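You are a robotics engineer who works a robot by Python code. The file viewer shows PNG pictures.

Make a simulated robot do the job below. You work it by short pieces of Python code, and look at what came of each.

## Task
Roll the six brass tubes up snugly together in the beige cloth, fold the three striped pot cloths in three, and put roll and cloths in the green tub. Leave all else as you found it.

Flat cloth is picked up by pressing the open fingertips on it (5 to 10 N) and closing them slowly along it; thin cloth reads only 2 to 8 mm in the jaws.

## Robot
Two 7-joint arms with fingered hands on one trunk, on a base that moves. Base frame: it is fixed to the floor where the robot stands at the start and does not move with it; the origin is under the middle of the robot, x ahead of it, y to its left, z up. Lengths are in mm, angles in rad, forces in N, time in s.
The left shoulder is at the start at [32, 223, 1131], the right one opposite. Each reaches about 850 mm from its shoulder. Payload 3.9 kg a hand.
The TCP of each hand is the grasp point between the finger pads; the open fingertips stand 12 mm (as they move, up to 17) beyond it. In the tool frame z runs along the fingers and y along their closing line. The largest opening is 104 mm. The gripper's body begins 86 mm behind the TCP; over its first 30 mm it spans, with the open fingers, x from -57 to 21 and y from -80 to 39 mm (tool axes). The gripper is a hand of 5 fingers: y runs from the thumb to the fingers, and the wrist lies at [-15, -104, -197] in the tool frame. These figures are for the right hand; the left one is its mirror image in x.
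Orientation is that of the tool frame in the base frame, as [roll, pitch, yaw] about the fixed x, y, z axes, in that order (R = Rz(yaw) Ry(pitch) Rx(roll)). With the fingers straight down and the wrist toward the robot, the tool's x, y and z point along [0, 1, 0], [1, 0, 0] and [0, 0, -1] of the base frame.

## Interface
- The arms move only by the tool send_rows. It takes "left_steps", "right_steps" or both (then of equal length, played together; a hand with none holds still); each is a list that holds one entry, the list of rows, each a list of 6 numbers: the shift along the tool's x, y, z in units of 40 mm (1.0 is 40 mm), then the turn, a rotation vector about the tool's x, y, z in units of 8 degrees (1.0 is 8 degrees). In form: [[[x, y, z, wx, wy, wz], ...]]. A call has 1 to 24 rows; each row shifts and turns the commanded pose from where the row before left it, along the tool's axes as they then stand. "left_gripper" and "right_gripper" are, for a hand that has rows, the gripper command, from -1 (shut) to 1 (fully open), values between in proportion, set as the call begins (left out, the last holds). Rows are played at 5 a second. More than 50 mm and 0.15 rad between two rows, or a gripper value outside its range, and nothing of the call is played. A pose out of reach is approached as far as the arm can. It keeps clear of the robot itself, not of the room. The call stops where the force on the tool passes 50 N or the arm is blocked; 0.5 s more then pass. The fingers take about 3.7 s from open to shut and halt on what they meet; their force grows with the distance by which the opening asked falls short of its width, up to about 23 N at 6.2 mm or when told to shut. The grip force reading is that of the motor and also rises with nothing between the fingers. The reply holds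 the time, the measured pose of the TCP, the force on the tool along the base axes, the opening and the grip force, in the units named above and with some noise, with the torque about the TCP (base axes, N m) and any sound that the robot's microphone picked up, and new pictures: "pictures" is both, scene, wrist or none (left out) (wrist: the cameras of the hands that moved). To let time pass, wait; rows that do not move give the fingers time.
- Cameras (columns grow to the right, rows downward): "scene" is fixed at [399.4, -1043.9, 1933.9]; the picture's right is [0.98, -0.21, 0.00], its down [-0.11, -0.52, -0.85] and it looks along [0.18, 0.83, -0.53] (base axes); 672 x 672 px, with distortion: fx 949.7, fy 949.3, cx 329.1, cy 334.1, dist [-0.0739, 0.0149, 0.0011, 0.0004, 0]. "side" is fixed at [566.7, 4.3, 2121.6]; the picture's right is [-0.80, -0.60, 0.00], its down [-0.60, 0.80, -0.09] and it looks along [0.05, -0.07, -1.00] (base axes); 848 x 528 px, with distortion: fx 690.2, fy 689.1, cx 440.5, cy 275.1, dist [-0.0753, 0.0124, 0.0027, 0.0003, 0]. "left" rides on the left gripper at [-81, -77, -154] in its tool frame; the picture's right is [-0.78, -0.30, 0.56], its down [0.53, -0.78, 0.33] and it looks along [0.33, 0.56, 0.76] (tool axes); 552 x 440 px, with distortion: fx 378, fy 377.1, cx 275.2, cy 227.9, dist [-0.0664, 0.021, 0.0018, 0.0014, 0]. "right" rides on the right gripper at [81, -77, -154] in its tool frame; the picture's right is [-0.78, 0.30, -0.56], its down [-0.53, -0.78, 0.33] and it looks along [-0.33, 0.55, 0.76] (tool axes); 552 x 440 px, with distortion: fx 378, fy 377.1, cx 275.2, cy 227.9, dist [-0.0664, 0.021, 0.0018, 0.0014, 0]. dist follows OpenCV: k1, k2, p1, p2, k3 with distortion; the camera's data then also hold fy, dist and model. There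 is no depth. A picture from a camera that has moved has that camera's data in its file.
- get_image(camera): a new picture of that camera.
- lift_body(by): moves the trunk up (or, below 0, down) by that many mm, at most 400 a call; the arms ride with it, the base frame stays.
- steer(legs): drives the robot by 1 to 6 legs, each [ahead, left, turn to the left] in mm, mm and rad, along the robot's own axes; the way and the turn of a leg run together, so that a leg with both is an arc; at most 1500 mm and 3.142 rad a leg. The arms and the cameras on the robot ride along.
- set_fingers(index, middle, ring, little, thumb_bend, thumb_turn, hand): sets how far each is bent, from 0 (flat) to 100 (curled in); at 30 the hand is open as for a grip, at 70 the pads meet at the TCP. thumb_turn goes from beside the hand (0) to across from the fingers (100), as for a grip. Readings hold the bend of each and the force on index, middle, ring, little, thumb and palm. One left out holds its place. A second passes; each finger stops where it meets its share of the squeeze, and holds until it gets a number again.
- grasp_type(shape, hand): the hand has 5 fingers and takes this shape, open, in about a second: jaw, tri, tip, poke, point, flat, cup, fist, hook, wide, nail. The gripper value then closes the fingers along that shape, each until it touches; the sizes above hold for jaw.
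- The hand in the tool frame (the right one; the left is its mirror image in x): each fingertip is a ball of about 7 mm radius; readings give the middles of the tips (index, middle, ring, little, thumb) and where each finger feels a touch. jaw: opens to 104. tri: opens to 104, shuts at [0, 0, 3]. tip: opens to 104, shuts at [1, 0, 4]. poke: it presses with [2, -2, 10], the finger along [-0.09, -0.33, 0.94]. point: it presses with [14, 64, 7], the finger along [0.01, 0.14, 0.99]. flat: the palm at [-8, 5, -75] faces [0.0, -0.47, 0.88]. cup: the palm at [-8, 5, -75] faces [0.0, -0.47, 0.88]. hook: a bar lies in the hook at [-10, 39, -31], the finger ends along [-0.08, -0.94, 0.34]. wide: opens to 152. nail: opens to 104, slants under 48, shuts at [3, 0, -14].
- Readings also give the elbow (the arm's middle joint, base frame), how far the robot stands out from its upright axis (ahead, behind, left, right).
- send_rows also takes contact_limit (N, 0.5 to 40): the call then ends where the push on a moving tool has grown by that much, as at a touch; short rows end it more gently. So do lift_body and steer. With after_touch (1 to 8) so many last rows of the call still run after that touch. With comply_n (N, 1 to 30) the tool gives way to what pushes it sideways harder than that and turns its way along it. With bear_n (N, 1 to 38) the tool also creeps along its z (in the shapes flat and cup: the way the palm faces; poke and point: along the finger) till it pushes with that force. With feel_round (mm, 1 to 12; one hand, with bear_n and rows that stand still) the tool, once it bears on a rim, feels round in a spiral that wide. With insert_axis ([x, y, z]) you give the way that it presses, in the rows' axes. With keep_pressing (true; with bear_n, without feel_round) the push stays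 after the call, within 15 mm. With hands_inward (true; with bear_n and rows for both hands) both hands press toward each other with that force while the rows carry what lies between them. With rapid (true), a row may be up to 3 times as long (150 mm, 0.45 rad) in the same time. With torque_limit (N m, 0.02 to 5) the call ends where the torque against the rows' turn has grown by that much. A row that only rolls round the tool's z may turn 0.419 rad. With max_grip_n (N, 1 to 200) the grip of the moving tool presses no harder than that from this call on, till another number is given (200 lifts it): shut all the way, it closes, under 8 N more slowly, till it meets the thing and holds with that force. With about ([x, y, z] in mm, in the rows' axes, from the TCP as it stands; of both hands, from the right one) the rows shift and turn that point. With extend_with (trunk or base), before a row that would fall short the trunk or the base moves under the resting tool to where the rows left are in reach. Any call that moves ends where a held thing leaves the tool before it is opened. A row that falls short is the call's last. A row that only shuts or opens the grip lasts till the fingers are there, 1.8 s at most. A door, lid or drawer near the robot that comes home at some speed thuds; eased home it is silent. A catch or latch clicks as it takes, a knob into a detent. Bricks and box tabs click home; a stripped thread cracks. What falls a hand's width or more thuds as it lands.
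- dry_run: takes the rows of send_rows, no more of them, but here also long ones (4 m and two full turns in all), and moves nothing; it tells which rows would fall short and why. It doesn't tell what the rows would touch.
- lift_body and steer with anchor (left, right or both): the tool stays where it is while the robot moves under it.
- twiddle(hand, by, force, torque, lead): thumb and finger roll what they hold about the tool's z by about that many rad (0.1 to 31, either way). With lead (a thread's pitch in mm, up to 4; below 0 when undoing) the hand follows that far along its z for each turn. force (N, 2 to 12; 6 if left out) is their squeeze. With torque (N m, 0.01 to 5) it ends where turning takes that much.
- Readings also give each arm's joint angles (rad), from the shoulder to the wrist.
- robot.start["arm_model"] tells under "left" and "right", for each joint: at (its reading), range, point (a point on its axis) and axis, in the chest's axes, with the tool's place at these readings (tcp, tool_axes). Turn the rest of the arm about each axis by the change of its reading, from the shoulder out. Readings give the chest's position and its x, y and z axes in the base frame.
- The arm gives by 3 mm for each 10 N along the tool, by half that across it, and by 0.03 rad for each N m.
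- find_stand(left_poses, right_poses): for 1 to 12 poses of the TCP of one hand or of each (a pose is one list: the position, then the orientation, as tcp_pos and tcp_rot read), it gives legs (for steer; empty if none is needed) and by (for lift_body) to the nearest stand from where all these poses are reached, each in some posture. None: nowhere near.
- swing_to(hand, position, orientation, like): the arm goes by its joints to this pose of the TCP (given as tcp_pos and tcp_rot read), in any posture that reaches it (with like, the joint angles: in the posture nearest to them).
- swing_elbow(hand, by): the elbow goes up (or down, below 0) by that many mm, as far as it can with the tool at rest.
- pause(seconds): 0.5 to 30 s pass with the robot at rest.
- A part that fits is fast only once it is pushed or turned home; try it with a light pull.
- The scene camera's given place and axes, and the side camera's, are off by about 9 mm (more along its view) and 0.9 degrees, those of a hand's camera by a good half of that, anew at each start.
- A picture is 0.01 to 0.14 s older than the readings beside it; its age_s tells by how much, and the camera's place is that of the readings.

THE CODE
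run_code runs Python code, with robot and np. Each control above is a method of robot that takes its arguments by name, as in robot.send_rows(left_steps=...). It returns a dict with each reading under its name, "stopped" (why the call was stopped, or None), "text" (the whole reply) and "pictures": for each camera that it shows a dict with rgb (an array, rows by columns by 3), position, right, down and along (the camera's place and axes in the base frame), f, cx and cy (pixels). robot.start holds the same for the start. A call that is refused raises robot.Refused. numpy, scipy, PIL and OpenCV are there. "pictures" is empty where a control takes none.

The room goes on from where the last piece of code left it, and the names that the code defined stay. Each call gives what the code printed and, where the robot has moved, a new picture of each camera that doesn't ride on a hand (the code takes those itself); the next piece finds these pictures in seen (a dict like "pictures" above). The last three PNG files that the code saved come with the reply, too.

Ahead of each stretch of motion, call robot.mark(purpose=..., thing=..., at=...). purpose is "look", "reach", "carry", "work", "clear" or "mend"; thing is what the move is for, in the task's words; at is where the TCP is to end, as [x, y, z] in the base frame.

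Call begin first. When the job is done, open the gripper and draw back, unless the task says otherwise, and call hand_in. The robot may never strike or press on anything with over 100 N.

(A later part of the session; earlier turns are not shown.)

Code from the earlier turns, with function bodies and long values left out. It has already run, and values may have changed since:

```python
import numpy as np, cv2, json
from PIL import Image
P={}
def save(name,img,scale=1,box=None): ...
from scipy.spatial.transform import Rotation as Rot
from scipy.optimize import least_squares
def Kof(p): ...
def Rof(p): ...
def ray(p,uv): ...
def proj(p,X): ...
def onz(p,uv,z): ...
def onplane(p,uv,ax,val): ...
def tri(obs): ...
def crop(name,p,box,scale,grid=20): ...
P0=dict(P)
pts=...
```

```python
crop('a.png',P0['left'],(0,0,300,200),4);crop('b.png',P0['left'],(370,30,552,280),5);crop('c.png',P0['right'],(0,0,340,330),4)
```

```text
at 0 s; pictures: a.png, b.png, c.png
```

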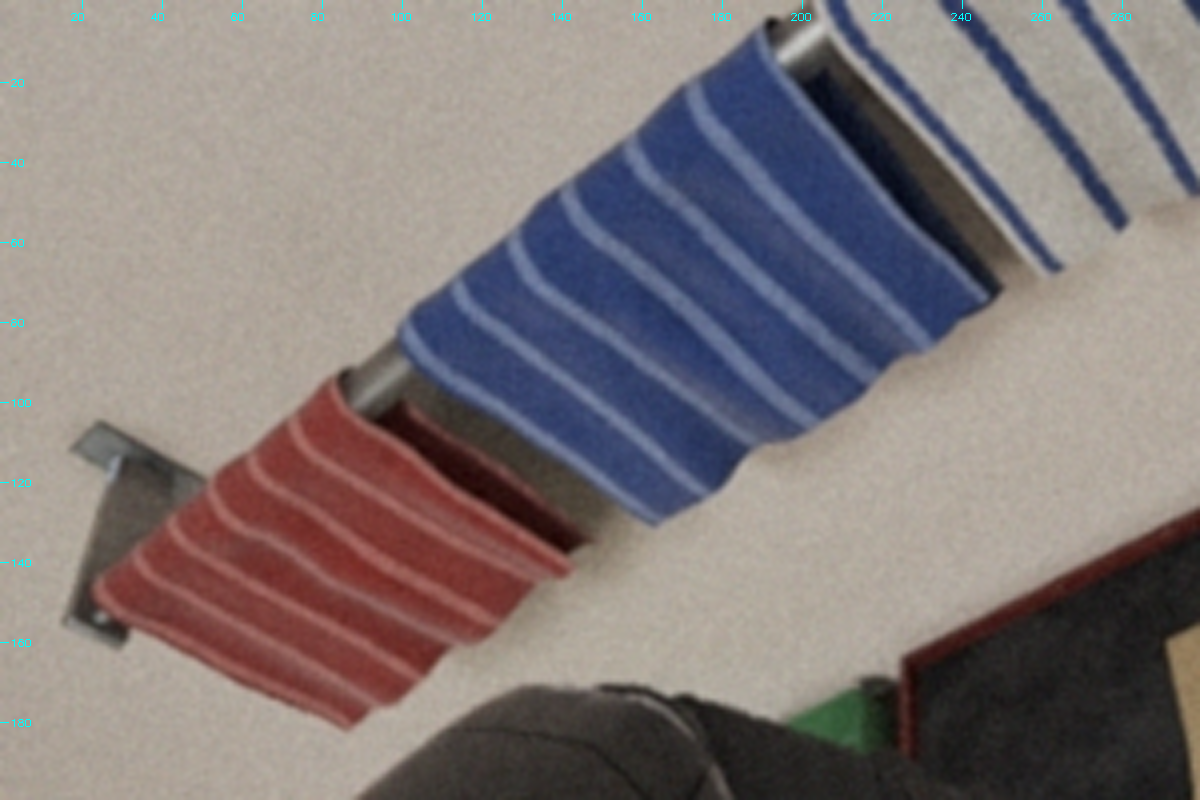

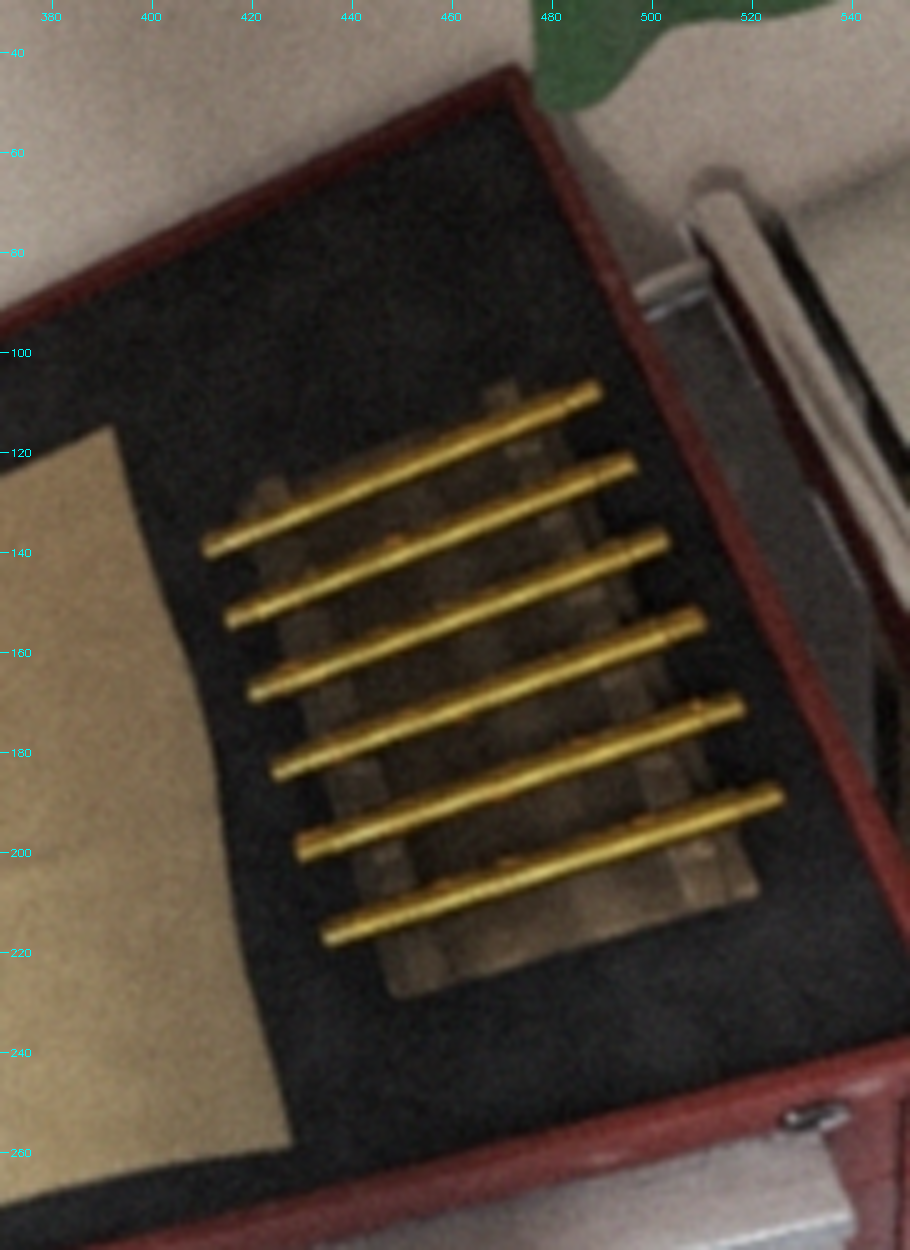

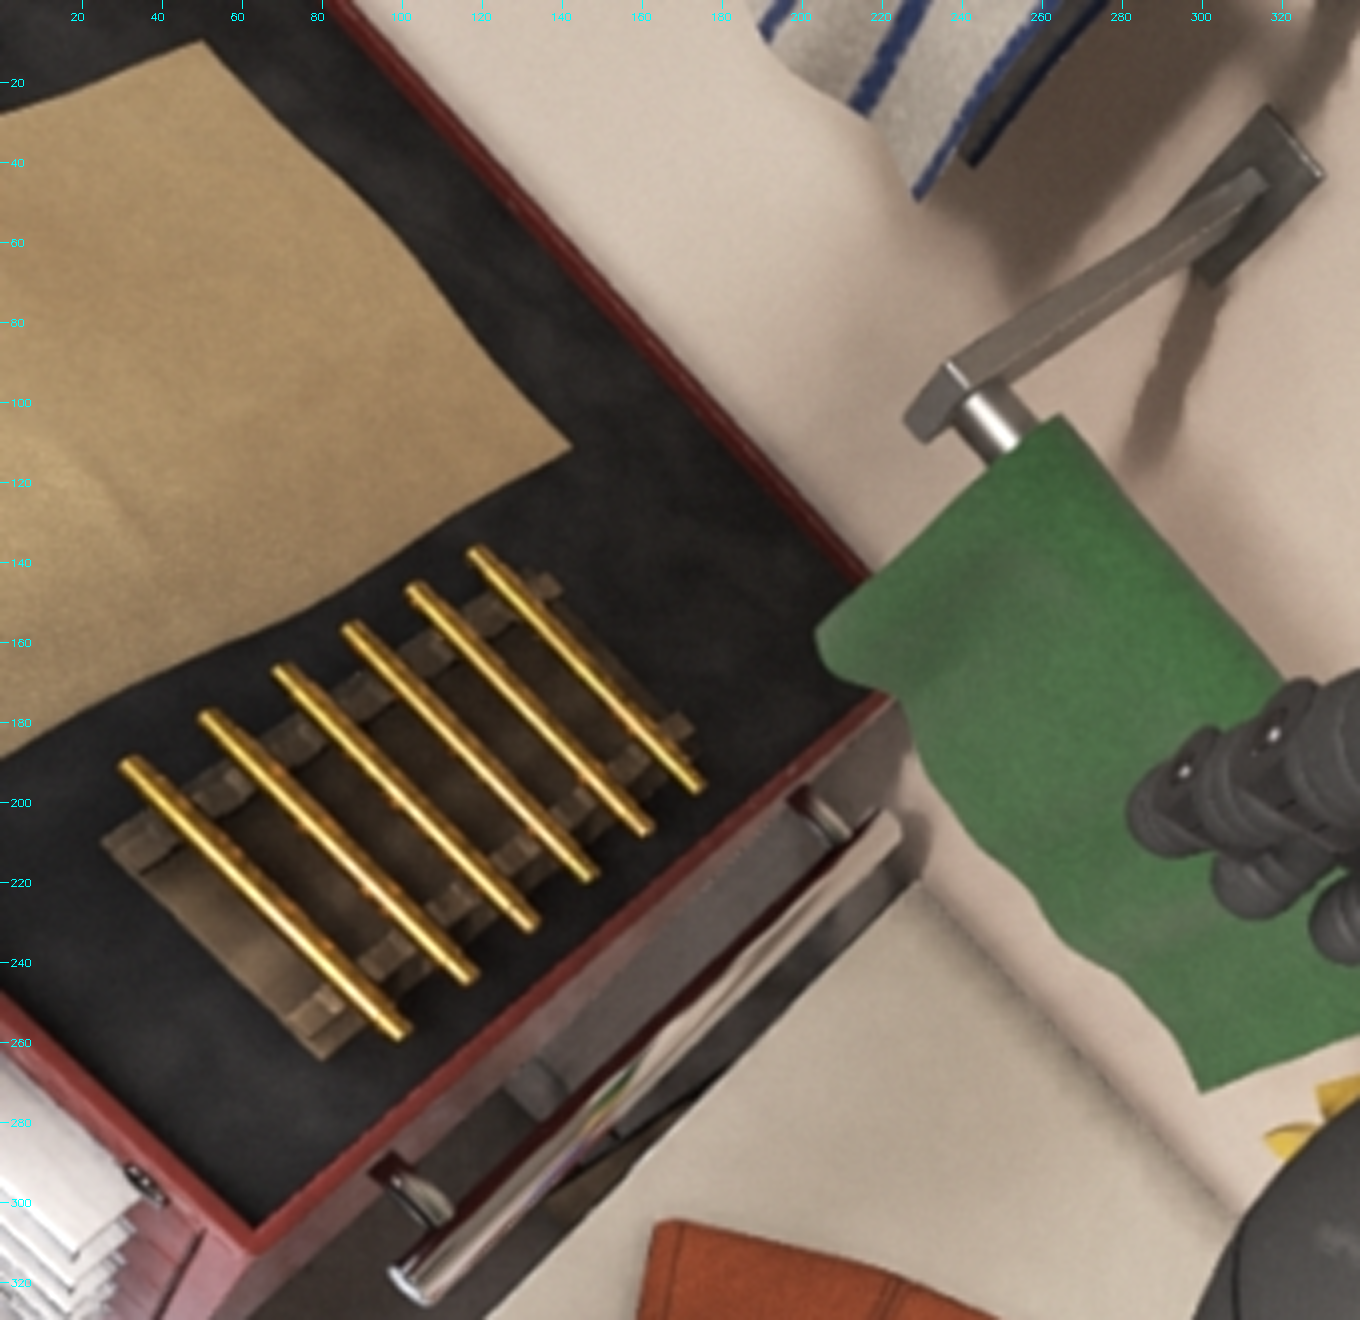

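```python
def cp(X,Y,s,x0=0,y0=0): return (x0+X/s-.5,y0+Y/s-.5)
obs={}
def add(n,c,uv): obs.setdefault(n,{})[c]=uv
for i,(l,r) in enumerate(zip([(534,777),(482,706),(430,637),(374,569),(322,498),(270,431)],[(822,558),(769,488),(715,421),(662,353),(610,286),(558,217)])):
    add(f't{i}L','side',cp(*l,4,300,130));add(f't{i}R','side',cp(*r,4,300,130))
for i,(l,r) in enumerate(zip([(449,181),(572,186),(694,191),(817,196),(940,201)],[(406,559),(541,566),(676,572),(812,578),(948,585)])):
    add(f't{i}L','scene',cp(*l,5,220,470));add(f't{i}R','scene',cp(*r,5,220,470))
for i,(l,r) in enumerate(zip([(325,937),(298,852),(274,771),(250,694),(227,620),(205,549)],[(783,795),(743,705),(704,619),(668,540),(634,463),(599,390)])):
    add(f't{i}L','left',cp(*l,5,370,30));add(f't{i}R','left',cp(*r,5,370,30))
for i,(l,r) in enumerate(zip([(126,761),(205,713),(279,667),(348,625),(412,586),(474,549)],[(404,1035),(472,979),(533,927),(592,877),(648,832),(700,790)])):
    add(f't{i}L','right',cp(*l,4));add(f't{i}R','right',cp(*r,4))
add('cNR','side',cp(566,954,4,300,130));add('cNR','scene',cp(241,144,5,220,470));add('cNR','left',cp(293,1146,5,370,30))
add('cFR','side',cp(93,296,4,300,130));add('cFR','left',cp(111,425,5,370,30));add('cFR','right',cp(574,447,4));add('cFR','scene',(496.3,511))
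add('cFL','side',cp(592,890,3));add('cFL','right',cp(204,39,4));add('cFL','left',cp(1167,641,4))
add('cNL','side',cp(941,645,3,0,250));add('cNL','scene',cp(132,784,5,260,240));add('cNL','left',(303.3,290))
add('wR','side',cp(1058,418,3));add('wR','right',cp(917,201,4));add('wR','scene',cp(240,1326,4,440,50))
add('wL','side',cp(612,740,3));add('wL','left',cp(1050,276,4))
add('bR','side',cp(562,776,3));add('bR','left',cp(990,301,4));add('bR','scene',cp(177,882,4,440,50))
add('rR','left',cp(572,573,4));add('rR','scene',cp(126,590,4,440,50));add('rR','side',cp(30,440,3,0,250))
add('cartNR','side',cp(983,697,4,300,130));add('cartNR','scene',cp(72,626,5,220,470));add('cartNR','right',cp(254,1230,4))
add('wRback','right',cp(974,167,4));add('wRback','scene',cp(333,1310,4,440,50))
add('brk2','right',cp(948,362,4));add('brk2','scene',cp(852,707,5,260,240))
cams=['scene','side','left','right']
def adj(p,d):
    q=dict(p);R=Rof(p)@Rot.from_rotvec(d[3:]).as_matrix().T
    q['right'],q['down'],q['along']=R;q['position']=np.array(p['position'])+d[:3];return q
names=list(obs)
X0=np.array([tri([(P0[c],uv) for c,uv in obs[n].items()])[0] for n in names])
sig={'scene':(6,0.009),'side':(6,0.009),'left':(3,0.005),'right':(3,0.005)}
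def res(x):
    r=[];Q={c:adj(P0[c],x[6*i:6*i+6]) for i,c in enumerate(cams)};X=x[24:].reshape(-1,3)
    for j,n in enumerate(names):
        for c,uv in obs[n].items(): r+=list((proj(Q[c],X[j])[0]-uv)/0.5)
    for i,c in enumerate(cams): r+=list(x[6*i:6*i+3]/sig[c][0])+list(x[6*i+3:6*i+6]/sig[c][1])
    zt=[X[j,2] for j,n in enumerate(names) if n[0]=='t'];r+=list((np.array(zt)-np.mean(zt))/0.5)
    zt=[X[j,2] for j,n in enumerate(names) if n in('cNR','cFR','cFL','cNL')];r+=list((np.array(zt)-np.mean(zt))/0.7)
    return np.array(r)
s=least_squares(res,np.r_[np.zeros(24),X0.ravel()],loss='soft_l1',x_scale=np.r_[np.tile([1,1,1,.001,.001,.001],4),np.ones(X0.size)])
print(np.sqrt(np.mean(s.fun**2)))
D={c:s.x[6*i:6*i+6] for i,c in enumerate(cams)}
for c in cams: print(c,D[c][:3],np.degrees(D[c][3:]).round(2).tolist())
Q0={c:adj(P0[c],D[c]) for c in cams}
XX=dict(zip(names,s.x[24:].reshape(-1,3)))
for n in names: print(n,XX[n])
```

```text
0.5851786957304425
scene [-0.9 -0.8 -5.8] [0.37, -0.11, 0.05]
side [0.6 0.  0.8] [0.03, -0.35, 0.01]
left [1.3 0.  3. ] [-0.02, -0.09, -0.12]
right [-1.2  0.1 -1.4] [0.05, 0.32, 0.19]
t0L [596.7  -3.6 968.7]
t0R [ 555.3 -150.   969. ]
t1L [631.9 -13.8 968.8]
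t1R [ 590.6 -160.3  969. ]
t2L [667.  -23.8 968.9]
t2R [ 625.7 -169.9  968.9]
t3L [702.5 -33.3 968.8]
t3R [ 661.  -179.7  968.9]
t4L [737.8 -43.3 968.8]
t4R [ 696.  -190.   968.8]
t5L [773.6 -53.3 968.9]
t5R [ 731.3 -200.1  968.8]
cNR [541.6  47.7 948.6]
cFR [874.3 -55.5 949. ]
cFL [950.9 202.6 948.7]
cNL [616.6 305.2 948.7]
wR [ 818.7 -131.  1246.7]
wL [ 885.1   95.  1253.2]
bR [ 888.4  119.6 1264.1]
rR [ 968.5  399.8 1256.2]
cartNR [ 464.8 -144.   957.5]
wRback [ 845.5 -139.9 1254.7]
brk2 [ 712.9 -167.9 1287.6]
at 0 s; pictures: none, as the robot has not moved
```

```python
TH=np.radians(-15.7)
CU=np.array([np.cos(TH),np.sin(TH),0]);CV=np.array([-np.sin(TH),np.cos(TH),0]);CZ=np.array([0,0,1.])
C=np.array([CU,CV,CZ]).T   # cart->base
def toB(p): return np.asarray(p,float)@C.T
def toC(p): return np.asarray(p,float)@C
for n in names: print(n,toC(XX[n]))
def T(**o):
    X,e=tri([(Q0[c],uv) for c,uv in o.items()]);return toC(X),e
print('cart FR',T(left=cp(513,66,5,370,30),scene=(576,613)))
print('cart NL',T(scene=cp(105,452,5,260,240),left=(230,322)))
print('cart FL',T(side=cp(243,285,3,0,250),left=cp(905,660,4)))
print('blue L bottom',T(left=cp(655,527,4),scene=cp(136,712,4,440,50)))
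print('red L bottom',T(left=cp(347,730,4),scene=cp(88,440,4,440,50)))
print('mug top',T(side=cp(594,673,3,0,250),scene=cp(432,373,5,260,240)))
print('rail w/b gap top',T(side=cp(428,668,3),scene=cp(252,545,4,440,50),left=cp(795,35,4)))
print('brk1 front top',T(side=cp(1081,229,3),scene=cp(303,915,4,440,50)))
print('brk1 plate',T(side=cp(1028,24,3),right=cp(1268,104,4)))
print('tub near-left top',[toC(onz(Q0['scene'],cp(295,92,5,260,240),z)) for z in(900,950,1000)])
print('tub near-right top',[toC(onz(Q0['scene'],cp(255,378,5,260,240),z)) for z in(900,950,1000)])
print('tub far-right top',T(side=cp(215,315,3,0,250),left=cp(868,685,4)))
print('tub near-right top',T(scene=cp(255,378,5,260,240),left=(217,307)))
def ortho(p,z,u0=400,u1=1000,v0=-100,v1=1000,s=1.2,name=None,grid=50,ret=False):
    us=np.arange(u1,u0,-1/s);vs=np.arange(v1,v0,-1/s)
    VV,UU=np.meshgrid(vs,us)
    X=toB(np.stack([UU,VV,np.full_like(UU,z)],-1).reshape(-1,3))
    Xc=(X-p['position'])@Rof(p).T
    x=Xc[:,0]/Xc[:,2];y=Xc[:,1]/Xc[:,2];r2=x*x+y*y;k1,k2,p1,p2,k3=p['dist']
    f=1+k1*r2+k2*r2*r2
    mx=(x*f+2*p1*x*y+p2*(r2+2*x*x))*p['f']+p['cx'];my=(y*f+p1*(r2+2*y*y)+2*p2*x*y)*p['fy']+p['cy']
    mx[(Xc[:,2]<=0)|(r2>3)]=-10
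    im=cv2.remap(np.ascontiguousarray(p['rgb']),mx.reshape(UU.shape).astype(np.float32),my.reshape(UU.shape).astype(np.float32),cv2.INTER_CUBIC)
    raw=im.copy()
    if grid:
        ov=im.copy()
        for v in range(int(np.ceil(v0/grid)*grid),int(v1),grid):
            X=int((v1-v)*s);cv2.line(ov,(X,0),(X,im.shape[0]),(0,255,255),1);cv2.putText(im,str(v),(X+2,12),0,0.4,(0,255,255),1);cv2.putText(ov,str(v),(X+2,12),0,0.4,(0,255,255),1)
        for u in range(int(np.ceil(u0/grid)*grid),int(u1),grid):
            Y=int((u1-u)*s);cv2.line(ov,(0,Y),(im.shape[1],Y),(0,255,255),1);cv2.putText(im,str(u),(2,Y-2),0,0.4,(0,255,255),1);cv2.putText(ov,str(u),(2,Y-2),0,0.4,(0,255,255),1)
        im=cv2.addWeighted(im,.75,ov,.25,0)
    if name: Image.fromarray(im).save(name)
    if ret: return raw
ortho(Q0['side'],948,name='a.png');ortho(Q0['side'],0,u0=-300,u1=700,v0=-700,v1=900,s=.8,name='b.png',grid=100);ortho(Q0['scene'],0,u0=-300,u1=1000,v0=300,v1=2200,s=.6,name='c.png',grid=100)
```

```text
t0L [575.4 158.  968.7]
t0R [575.2   5.8 969. ]
t1L [612.  157.7 968.8]
t1R [611.9   5.5 969. ]
t2L [648.5 157.6 968.9]
t2R [648.4   5.8 968.9]
t3L [685.3 158.1 968.8]
t3R [684.9   5.8 968.9]
t4L [722.  157.9 968.8]
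t4R [721.4   5.4 968.8]
t5L [759.2 158.  968.9]
t5R [758.1   5.2 968.8]
cNR [508.5 192.4 948.6]
cFR [856.7 183.2 949. ]
cFL [860.6 452.4 948.7]
cNL [511.  460.6 948.7]
wR [ 823.6   95.4 1246.7]
wL [ 826.4  331.  1253.2]
bR [ 822.9  355.6 1264.1]
rR [ 824.2  646.9 1256.2]
cartNR [486.5 -12.8 957.5]
wRback [ 851.8   94.1 1254.7]
brk2 [ 731.7   31.3 1287.6]
cart FR (array([942.9, -18.1, 955.5]), [[-0.1, -0.1], [-0.2, 0.2]])
cart NL (array([479.9, 660. , 960.7]), [[-0.7, 0.7], [-0.6, -0.6]])
cart FL (array([908. , 642.9, 989.1]), [[1.6, -3.1], [-1.5, 1.3]])
blue L bottom (array([ 830.5,  591. , 1235.8]), [[4.7, 2.6], [2.1, -6.2]])
red L bottom (array([ 824.5,  874.1, 1243. ]), [[2.3, 0.9], [0.6, -2.9]])
mug top (array([ 610.4,  590.2, 1043.9]), [[0.0, 0.0], [0.0, -0.0]])
rail w/b gap top (array([ 836.8,  341.7, 1404. ]), [[-0.2, 3.3], [0.4, 2.3], [-1.0, -2.8]])
brk1 front top (array([ 822. ,   59.2, 1413.5]), [[-0.2, -0.2], [-0.3, 0.1]])
brk1 plate (array([ 934.2,   26.5, 1322.7]), [[-6.5, 11.6], [9.7, 4.3]])
tub near-left top [array([ 525.6, 1087.3,  900. ]), array([532.5, 990.7, 950. ]), array([ 539.3,  894.2, 1000. ])]
tub near-right top [array([526.6, 823.7, 900. ]), array([533.4, 740. , 950. ]), array([ 540.2,  656.2, 1000. ])]
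tub far-right top (array([900.6, 668.4, 993.1]), [[0.1, -0.2], [-0.1, 0.1]])
tub near-right top (array([530. , 705.5, 962.8]), [[-3.1, 3.3], [-2.7, -2.4]])
at 0 s; pictures: a.png, b.png, c.png
```

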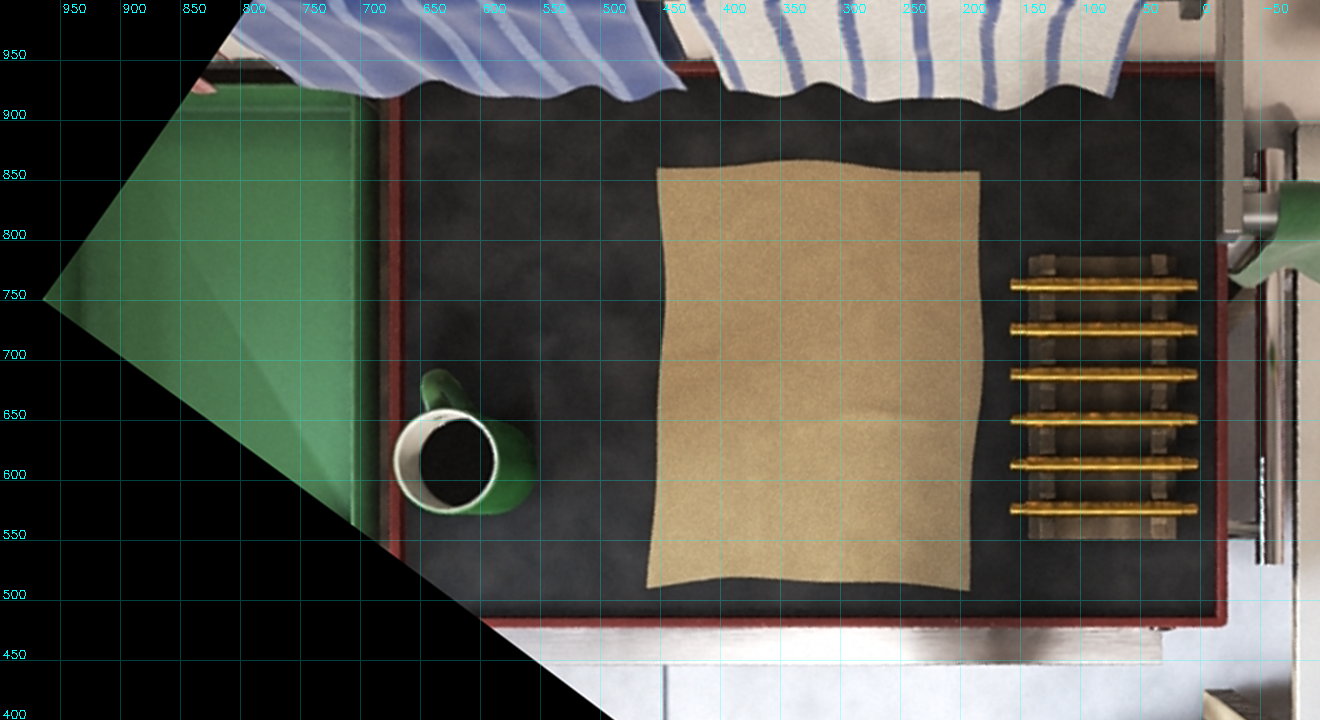

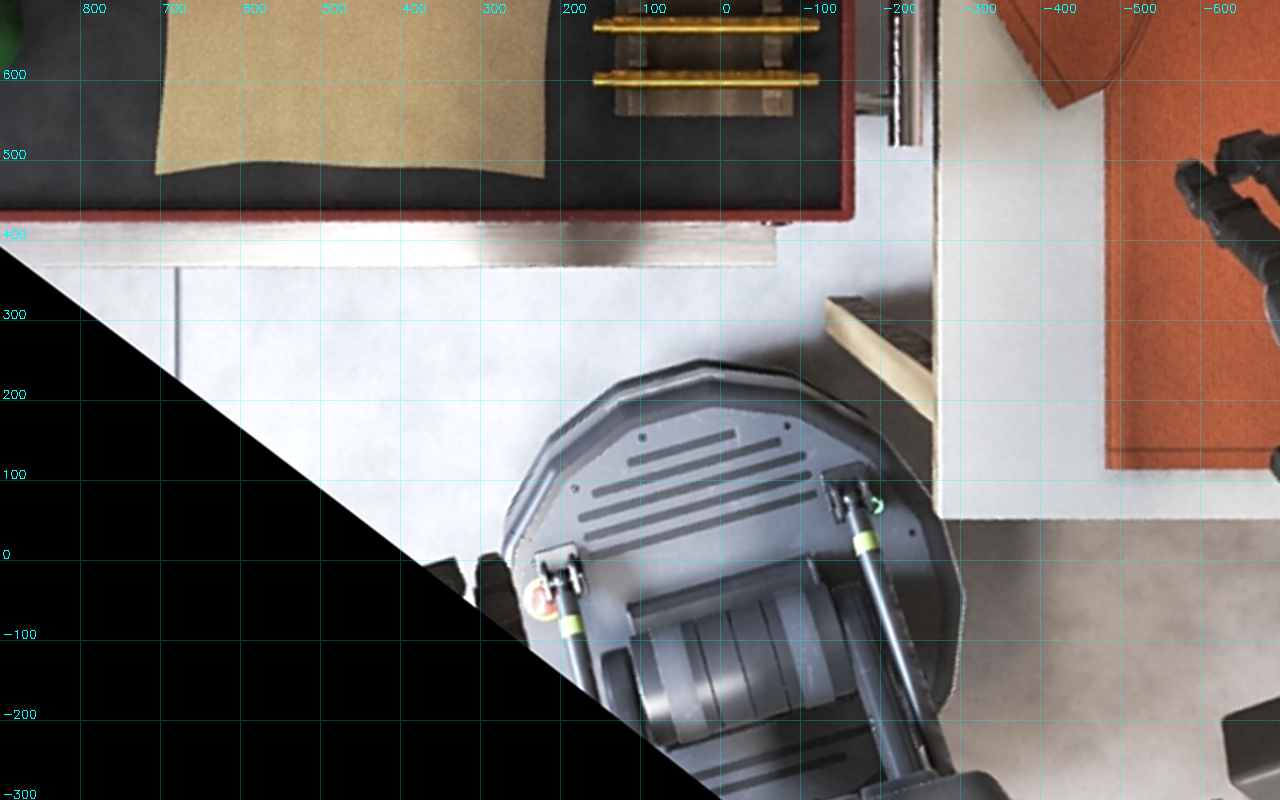

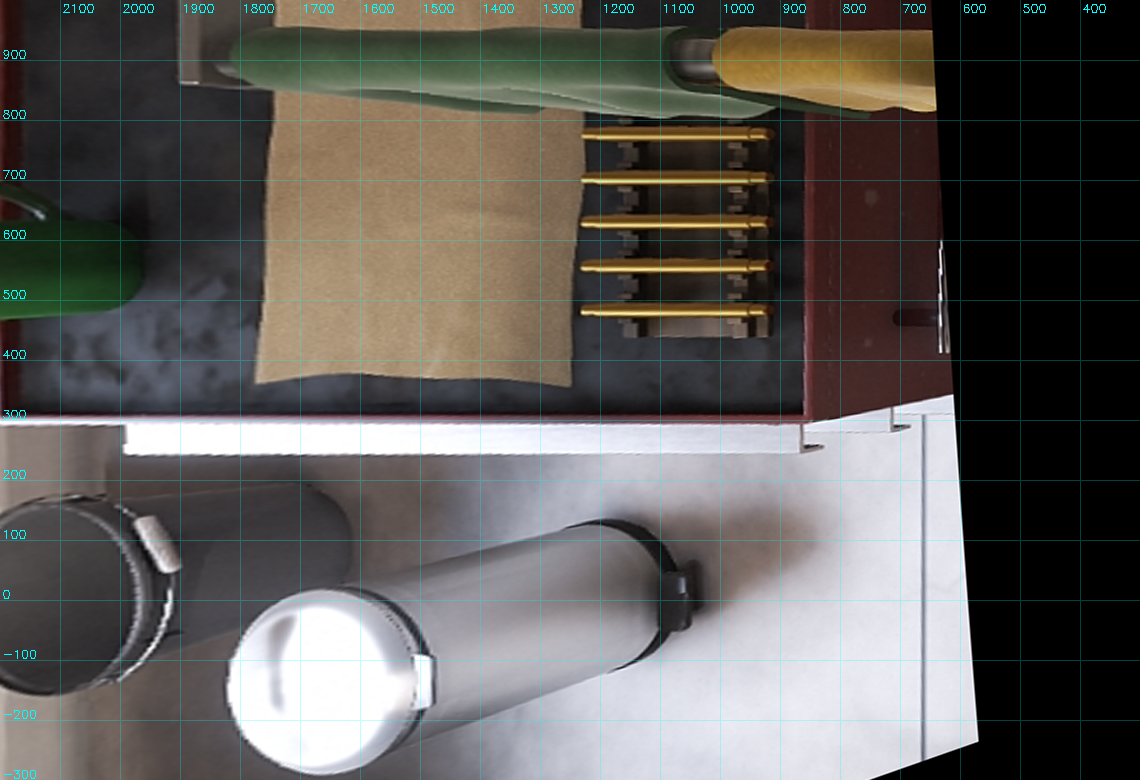

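```python
from scipy.spatial.transform import Slerp
from scipy.interpolate import PchipInterpolator
S=dict(robot.start)
def upd(r):
    for k,v in r.items():
        if k not in('pictures','text'): S[k]=v
    return r
RD=np.array([[0,1,0],[1,0,0],[0,0,-1.]]).T  # tool down, in cart axes
def ori(pitch=0,lean=0,yaw=0):
    # pitch>0: fingers point toward the wall (+u); lean>0: top of the hand goes to the left (+v); yaw>0: fingers side turns to the left
    return Rot.from_euler('z',yaw,degrees=True).as_matrix()@Rot.from_euler('y',-pitch,degrees=True).as_matrix()@Rot.from_euler('x',-lean,degrees=True).as_matrix()@RD
def pose(h):
    return toC(S[h+'_tcp_pos']),C.T@Rot.from_euler('xyz',S[h+'_tcp_rot']).as_matrix()
def tips(h):
    p,R=pose(h);return p+np.array(S[h+'_fingertips'])@R.T
def rows_from(p0,R0,ps,Rs):
    out=[]
    for p,R in zip(ps,Rs):
        out.append(list(R0.T@(p-p0)/40)+list(Rot.from_matrix(R0.T@R).as_rotvec()/np.radians(8)));p0,R0=p,R
    return [[float(x) for x in r] for r in out]
def sample(p0,R0,wps,n,ease=True,knots=None):
    ps=np.array([p0]+[np.array(w[0],float) for w in wps]);Rs=[R0]
    for w in wps: Rs.append(Rs[-1] if w[1] is None else w[1])
    rot=Rot.from_matrix(np.array(Rs))
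    if knots is None:
        d=[max(np.linalg.norm(ps[i+1]-ps[i]),250*(rot[i].inv()*rot[i+1]).magnitude(),1e-3) for i in range(len(wps))]
        knots=np.r_[0,np.cumsum(d)]/np.sum(d)
    t=np.arange(1,n+1)/n
    if ease: t=0.5*t+0.5*(0.5-0.5*np.cos(np.pi*t))
    t=np.clip(t,0,1)
    return PchipInterpolator(knots,ps)(t),Slerp(knots,rot)(t).as_matrix()
def plan(tg,v=40,w=0.125,n=None,ease=True,knots=None,start=None):
    st={h:(start[h] if start and h in start else pose(h)) for h in tg}
    for N in ([n] if n else range(1,200)):
        rows={h:rows_from(*st[h],*sample(*st[h],tg[h],N,ease,knots)) for h in tg}
        A=np.concatenate([np.array(r) for r in rows.values()])
        if n or (np.linalg.norm(A[:,:3],axis=1).max()*40<=v and np.linalg.norm(A[:,3:],axis=1).max()*np.radians(8)<=w): return rows
def gv(wd): return float(np.clip(wd/52-1,-1,1))
def show(hs=('right',)):
    for h in hs:
        p,R=pose(h)
        print(h,'t',S['t'],'tcp',p,'z',(R[:,2]*100).round(),'y',(R[:,1]*100).round(),'F',toC(S[h+'_ft_force']),'w',S[h+'_width'],'g',S[h+'_grasp_force'],'ff',S[h+'_finger forces'],'elbow',toC(S[h+'_elbow']),'stopped',S['stopped'])
def play(rows,grip=None,hold=0,**kw):
    rows={h:r+[[0.]*6]*hold for h,r in rows.items()}
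    N=len(next(iter(rows.values())));k=int(np.ceil(N/24));m=int(np.ceil(N/k))
    for i in range(0,N,m):
        a={h+'_steps':[r[i:i+m]] for h,r in rows.items()}
        if grip and i==0:
            for h,g in grip.items(): a[h+'_gripper']=gv(g)
        r=upd(robot.send_rows(**a,**kw))
        if r['stopped']: print('STOP',r['stopped']);break
    return r
def go(tg,grip=None,v=40,w=0.125,n=None,hold=0,ease=True,knots=None,start=None,**kw):
    return play(plan(tg,v,w,n,ease,knots,start),grip,hold,**kw)
def dry(tg,n=20,start=None):
    rows=plan(tg,n=n,start=start);r=robot.dry_run(**{h+'_steps':[x] for h,x in rows.items()});print(r['text'])
def mark(purpose,thing,at): robot.mark(purpose=purpose,thing=thing,at=[float(x) for x in toB(at)])
# arm model
AM=robot.start['arm_model']
def fk(h,q):
    m=AM[h];R=np.eye(3);t=np.zeros(3);pts=[]
    for i in range(7):
        a=np.array(m['axis'][i]);p=np.array(m['point'][i]);pts.append(R@p+t)
        Ri=Rot.from_rotvec(a/np.linalg.norm(a)*(q[i]-m['at'][i])).as_matrix()
        t=R@(p-Ri@p)+t;R=R@Ri
    return R@np.array(m['tcp'])+t,R@np.array(m['tool_axes']).T,pts
def ik(h,p,R,chest,q0=None):
    lo,hi=np.array(AM[h]['range']).T
    if q0 is None: q0=np.array([0.7,0.5,-1.0,1.2,1.5,-1.0,0.3])
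    def f(q):
        pp,RR,_=fk(h,q);return np.r_[(pp+chest-p),200*Rot.from_matrix(RR.T@R).as_rotvec(),0.5*(q-q0)]
    s=least_squares(f,np.clip(q0,lo+.01,hi-.01),bounds=(lo,hi));pp,RR,pts=fk(h,s.x)
    return s.x,np.linalg.norm(s.fun[:6]),pts[3]+chest
ch=np.array([92,270,1260.])
for nm,h,p,R in [('tube0','right',[575,85,972],ori()),('tube5','right',[759,85,972],ori()),('pile','right',[616,322,965],ori()),('pile fwd','right',[630,322,975],ori(-45)),('pile back','right',[610,322,970],ori(30)),
  ('flapR','right',[520,222,958],ori()),('flapL','left',[520,428,958],ori()),('roll end','right',[830,322,960],ori(28)),('rail R','right',[825,140,1400],ori(60)),('rail L','left',[825,285,1400],ori(60))]:
    q,e,el=ik(h,np.array(p,float),R,ch);print(nm,q.round(2).tolist(),round(e,1),el)
```

```text
tube0 [0.76, 0.79, -0.9, 2.09, 0.56, -1.5, 0.98] 0.0 [ 307.4 -174.2 1094.8]
tube5 [1.13, 0.51, -1.08, 1.27, 0.72, -1.17, 0.7] 0.0 [ 402.2  -95.5 1142.3]
pile [1.04, 0.12, -1.23, 1.59, 0.41, -1.61, 1.22] 0.0 [ 417.1   25.9 1100.2]
pile fwd [1.38, -0.24, -1.27, 0.41, 1.26, -1.65, 0.63] 0.0 [ 440.8  144.1 1206.8]
pile back [0.74, 0.15, -1.26, 1.79, -0.36, -1.52, 1.26] 0.0 [ 356.5   18.2 1023.5]
flapR [0.79, 0.42, -1.12, 2.12, 0.32, -1.79, 1.21] 0.0 [ 354.8  -71.1 1051.4]
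flapL [0.65, 0.76, -0.92, 2.26, 0.43, -1.61, 1.08] 0.0 [ 293.   706.6 1069.6]
roll end [1.14, -0.1, -1.31, 0.74, -0.02, -0.84, 1.33] 0.0 [ 428.6  100.2 1130.9]
rail R [1.38, 0.34, -0.75, 1.45, 0.03, -0.99, 0.79] 0.0 [ 442.6  -47.8 1217. ]
rail L [1.51, 0.12, -0.96, 1.28, -0.09, -1.08, 1.0] 0.0 [ 459.   517.5 1253. ]
at 0 s; pictures: none, as the robot has not moved
```

```python
def base_c():
    x,y,h=S['robot x, y, heading'];return toC([x,y,0])[:2],h-TH
def leg_to(u,v,head=0.):
    x,y,h=S['robot x, y, heading'];g=toB([u,v,0]);d=g[:2]-[x,y];a=TH+head-h
    d=np.array([[np.cos(h),np.sin(h)],[-np.sin(h),np.cos(h)]])@d
    if abs(a)>1e-4:
        V=np.array([[np.sin(a),-(1-np.cos(a))],[1-np.cos(a),np.sin(a)]])/a;d=np.linalg.solve(V,d)
    return [float(d[0]),float(d[1]),float(a)]
L=leg_to(100,270);print(L)
mark('reach','brass tubes',[575,85,972])
r=upd(robot.steer(legs=[L]));print(r['stopped'],base_c())
if not r['stopped']:
    r=upd(robot.lift_body(by=125));print(r['text'])
show(('left','right'))
PP=[]
def dmount(h):
    # camera correction of the first adjustment, in the tool's axes
    R=Rot.from_euler('xyz',robot.start[h+'_tcp_rot']).as_matrix();return np.r_[R.T@D[h][:3],R.T@D[h][3:]]
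DM={h:dmount(h) for h in('left','right')};DM['scene']=D['scene'];DM['side']=D['side']
def fix(p):
    c=p['cam'];d=DM[c]
    if c in('left','right'): d=np.r_[p['Rt']@d[:3],p['Rt']@d[3:]]
    return adj(p['raw'],d)
def pic(c):
    raw=robot.get_image(camera=c)['pictures'][c];p={'raw':raw,'cam':c}
    if c in('left','right'): p['Rt']=Rot.from_euler('xyz',S[c+'_tcp_rot']).as_matrix();p['pt']=np.array(S[c+'_tcp_pos'])
    q=fix(p);q.update(p);PP.append(q);return q
R1=pic('right');L1=pic('left');save('a.png',R1,2);save('b.png',L1,2)
```

```text
[136.79814297078886, 255.2955314040461, -0.27501669256310973]
None (array([ 98.6, 269.7]), np.float64(0.008016692563109717))
t: 4.3
left_tcp_pos: [538.3, 220.9, 1618.4]
left_tcp_rot: [-3.138, -0.002, 1.304]
left_ft_force: [0.2, -0.3, -0.1]
left_torque: [0.03, 0.02, 0.02]
left_width: 103.6
left_grasp_force: 0.0
left_shape: jaw
left_bend: [30.0, 30.0, 30.0, 30.0, 30.0, 97.0]
left_finger forces: [0.0, 0.0, 0.1, 0.1, 0.1, 0.0]
left_fingertips: [[-7.2, 58.5, 2.9], [11.4, 58.6, 3.4], [27.7, 59.5, -0.1], [43.4, 57.0, -19.1], [-0.1, -58.6, 1.9]]
left_joint angles: [2.751, 0.045, -1.648, 0.504, 1.89, -2.011, 0.51]
left_elbow: [359.0, 406.0, 1562.0]
right_tcp_pos: [518.4, -97.6, 1577.8]
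right_tcp_rot: [-3.136, -0.004, 1.307]
right_ft_force: [0.1, -0.1, -0.2]
right_torque: [0.01, -0.01, 0.02]
right_width: 103.6
right_grasp_force: 0.0
right_shape: jaw
right_bend: [30.0, 30.0, 30.0, 30.0, 30.0, 97.0]
right_finger forces: [0.1, 0.0, 0.0, 0.0, 0.0, 0.0]
right_fingertips: [[6.3, 57.7, 3.3], [-10.8, 59.6, 4.2], [-28.4, 59.6, -0.2], [-42.5, 57.6, -18.1], [0.1, -59.0, 1.9]]
right_joint angles: [2.529, 0.377, -1.349, 0.738, 1.529, -2.012, 0.386]
right_elbow: [263.0, -131.0, 1517.0]
trunk travel left (down, up): [-373.0, 18.0]
robot x, y, heading: [168.4, 233.4, -0.266]
stands out: [500.0, 320.0, 280.0, 400.0]
chest position: [141.6, 239.0, 1259.1]
chest axes: [[0.9648, -0.263, -0.0027], [0.263, 0.9648, 0.0005], [0.0025, -0.0012, 1.0]]
left t 4.3 tcp [ 458.4  358.3 1618.4] z [  -0.    0. -100.] y [100.   1.  -0.] F [ 0.3 -0.2 -0.1] w 103.6 g 0.0 ff [0.0, 0.0, 0.1, 0.1, 0.1, 0.0] elbow [ 235.7  488.  1562. ] stopped None
right t 4.3 tcp [ 525.5   46.3 1577.8] z [  -1.    0. -100.] y [100.   1.  -1.] F [ 0.1 -0.1 -0.2] w 103.6 g 0.0 ff [0.1, 0.0, 0.0, 0.0, 0.0, 0.0] elbow [ 288.6  -54.9 1517. ] stopped None
at 4 s; pictures: scene, side, a.png, b.png
```

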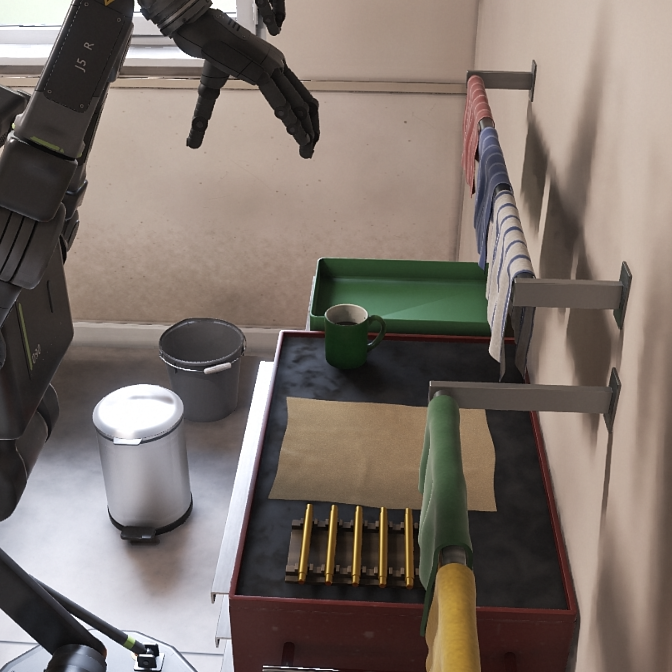

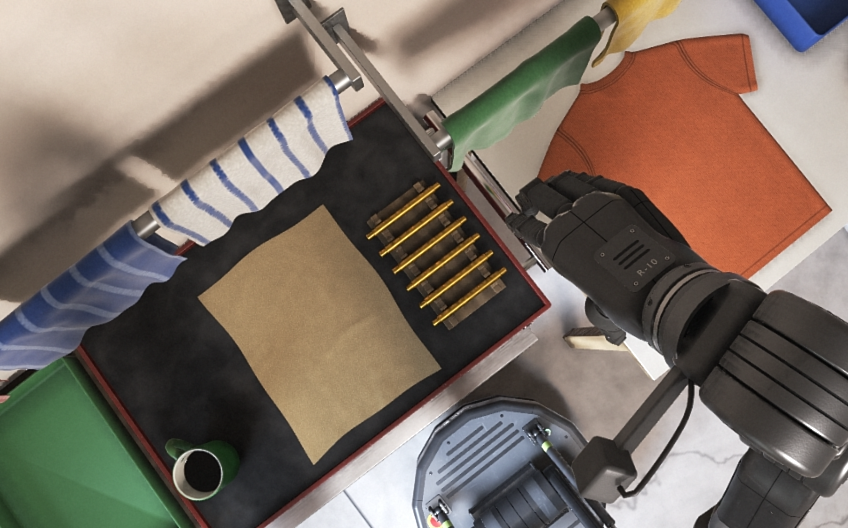

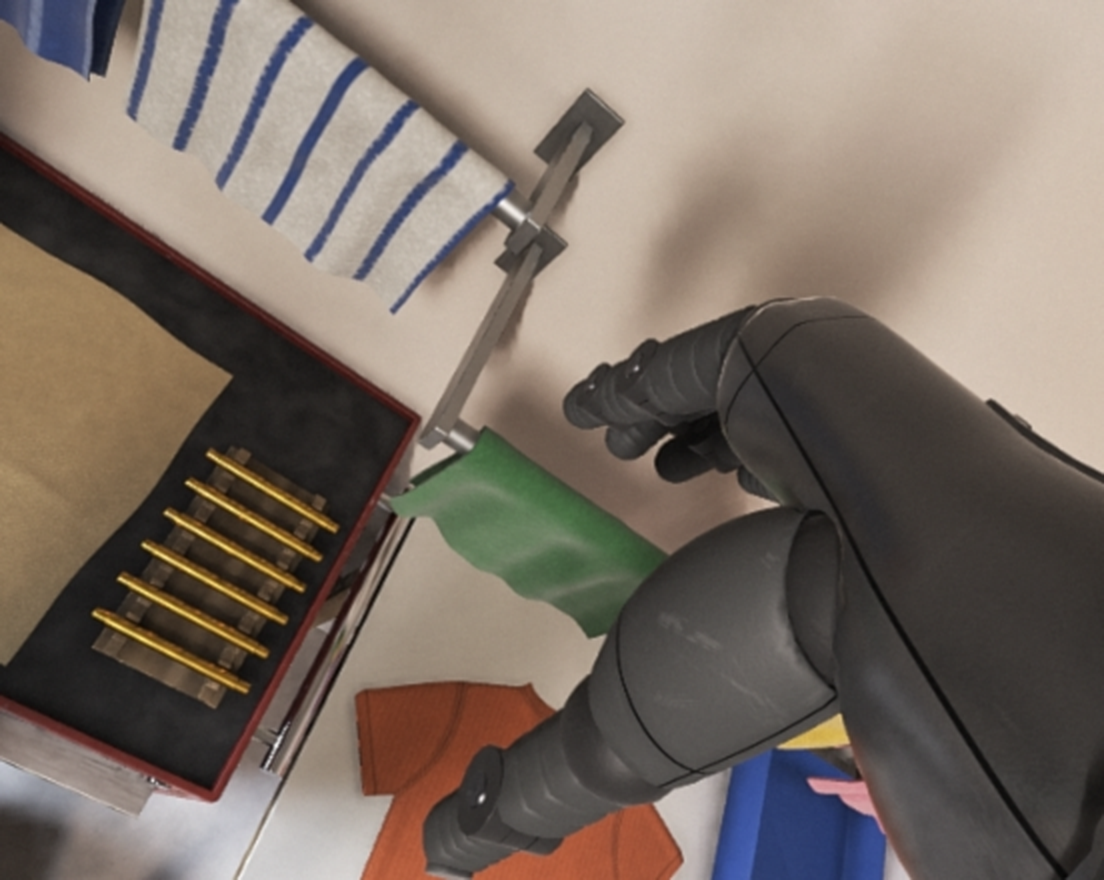

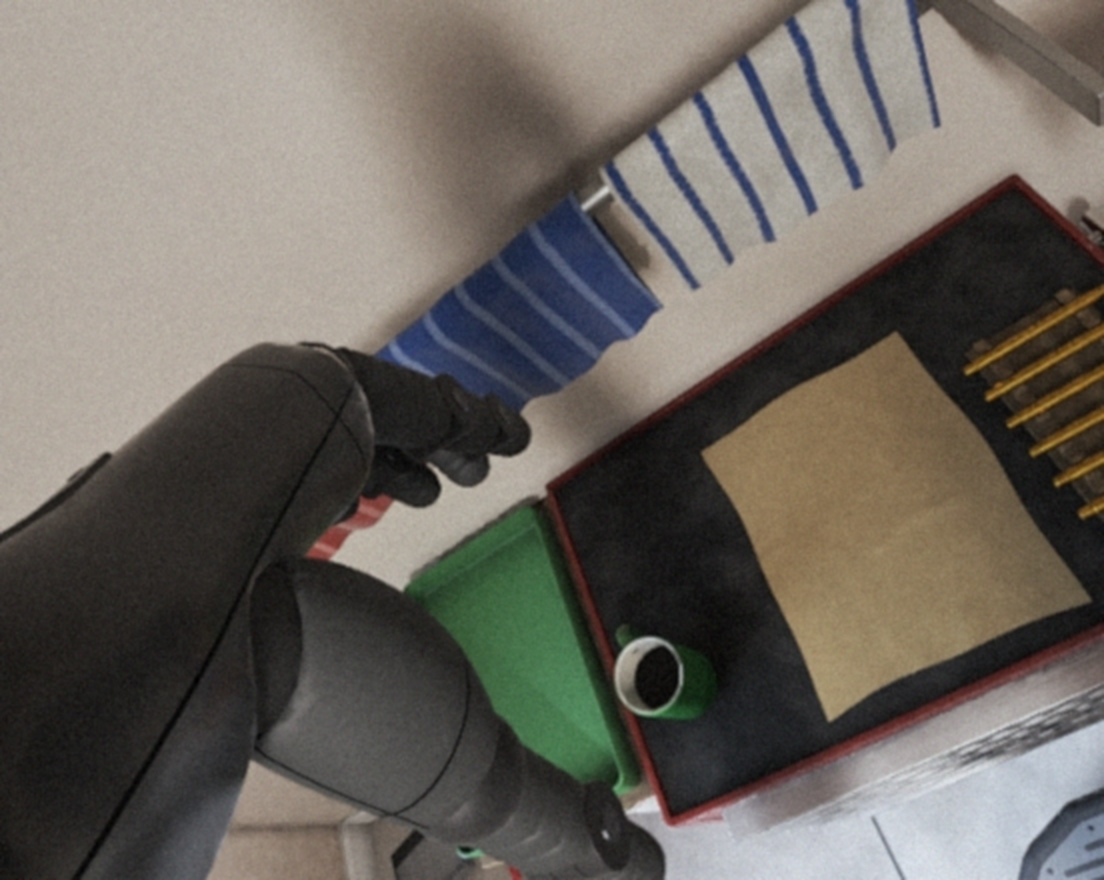

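```python
def overlay(name,p,pts,scale=2,col=(255,0,0),box=None):
    im=p['rgb'].copy();x0=y0=0
    if box: x0,y0=box[:2];im=im[box[1]:box[3],box[0]:box[2]]
    im=cv2.resize(np.ascontiguousarray(im),None,fx=scale,fy=scale,interpolation=cv2.INTER_CUBIC)
    if len(pts):
        for uv in proj(p,toB(np.array(pts,float))):
            if np.all(np.abs(uv)<5000): cv2.drawMarker(im,(int((uv[0]-x0+.5)*scale),int((uv[1]-y0+.5)*scale)),col,cv2.MARKER_CROSS,9,1)
    Image.fromarray(im).save(name)
TU=[575.3+36.65*i for i in range(6)]
tube_ends=[[u,v,968.9] for u in TU for v in(5.6,157.8)]
tg={'right':[([TU[0],88,1025],ori())]}
dry(tg)
mark('reach','first brass tube',[TU[0],88,972])
go(tg,grip={'right':21});show();print(S['right_joint angles'],S['right_fingertips'],S['right_bend'])
R2=pic('right');overlay('a.png',R2,tube_ends+list(tips('right')))
Sc=pic('scene');overlay('b.png',Sc,list(tips('right')),4,box=(160,370,440,620))
```

```text
every row is in reach
right fingertips at the last pose, as now bent (base frame): [[637.0, -82.0, 1024.0], [633.0, -98.0, 1023.0], [628.0, -115.0, 1027.0], [622.0, -129.0, 1046.0], [522.0, -56.0, 1025.0]]
right t 9.1 tcp [ 577.4   87.1 1027. ] z [   1.    0. -100.] y [100.   0.   1.] F [-0.1  0.1 -0.1] w 20.4 g 0.1 ff [0.0, 0.0, 0.0, 0.0, 0.0, 0.0] elbow [ 335.8 -193.3 1278. ] stopped None
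[1.676, 0.887, -1.813, 2.053, 0.906, -1.187, 1.353] [[5.7, 18.0, 4.5], [-11.2, 17.8, 4.6], [-26.5, 18.3, 0.4], [-41.2, 19.9, -12.0], [0.1, -18.2, 3.3]] [62.0, 62.0, 62.0, 62.0, 62.0, 100.0]
at 9 s; pictures: scene, side, a.png, b.png
```

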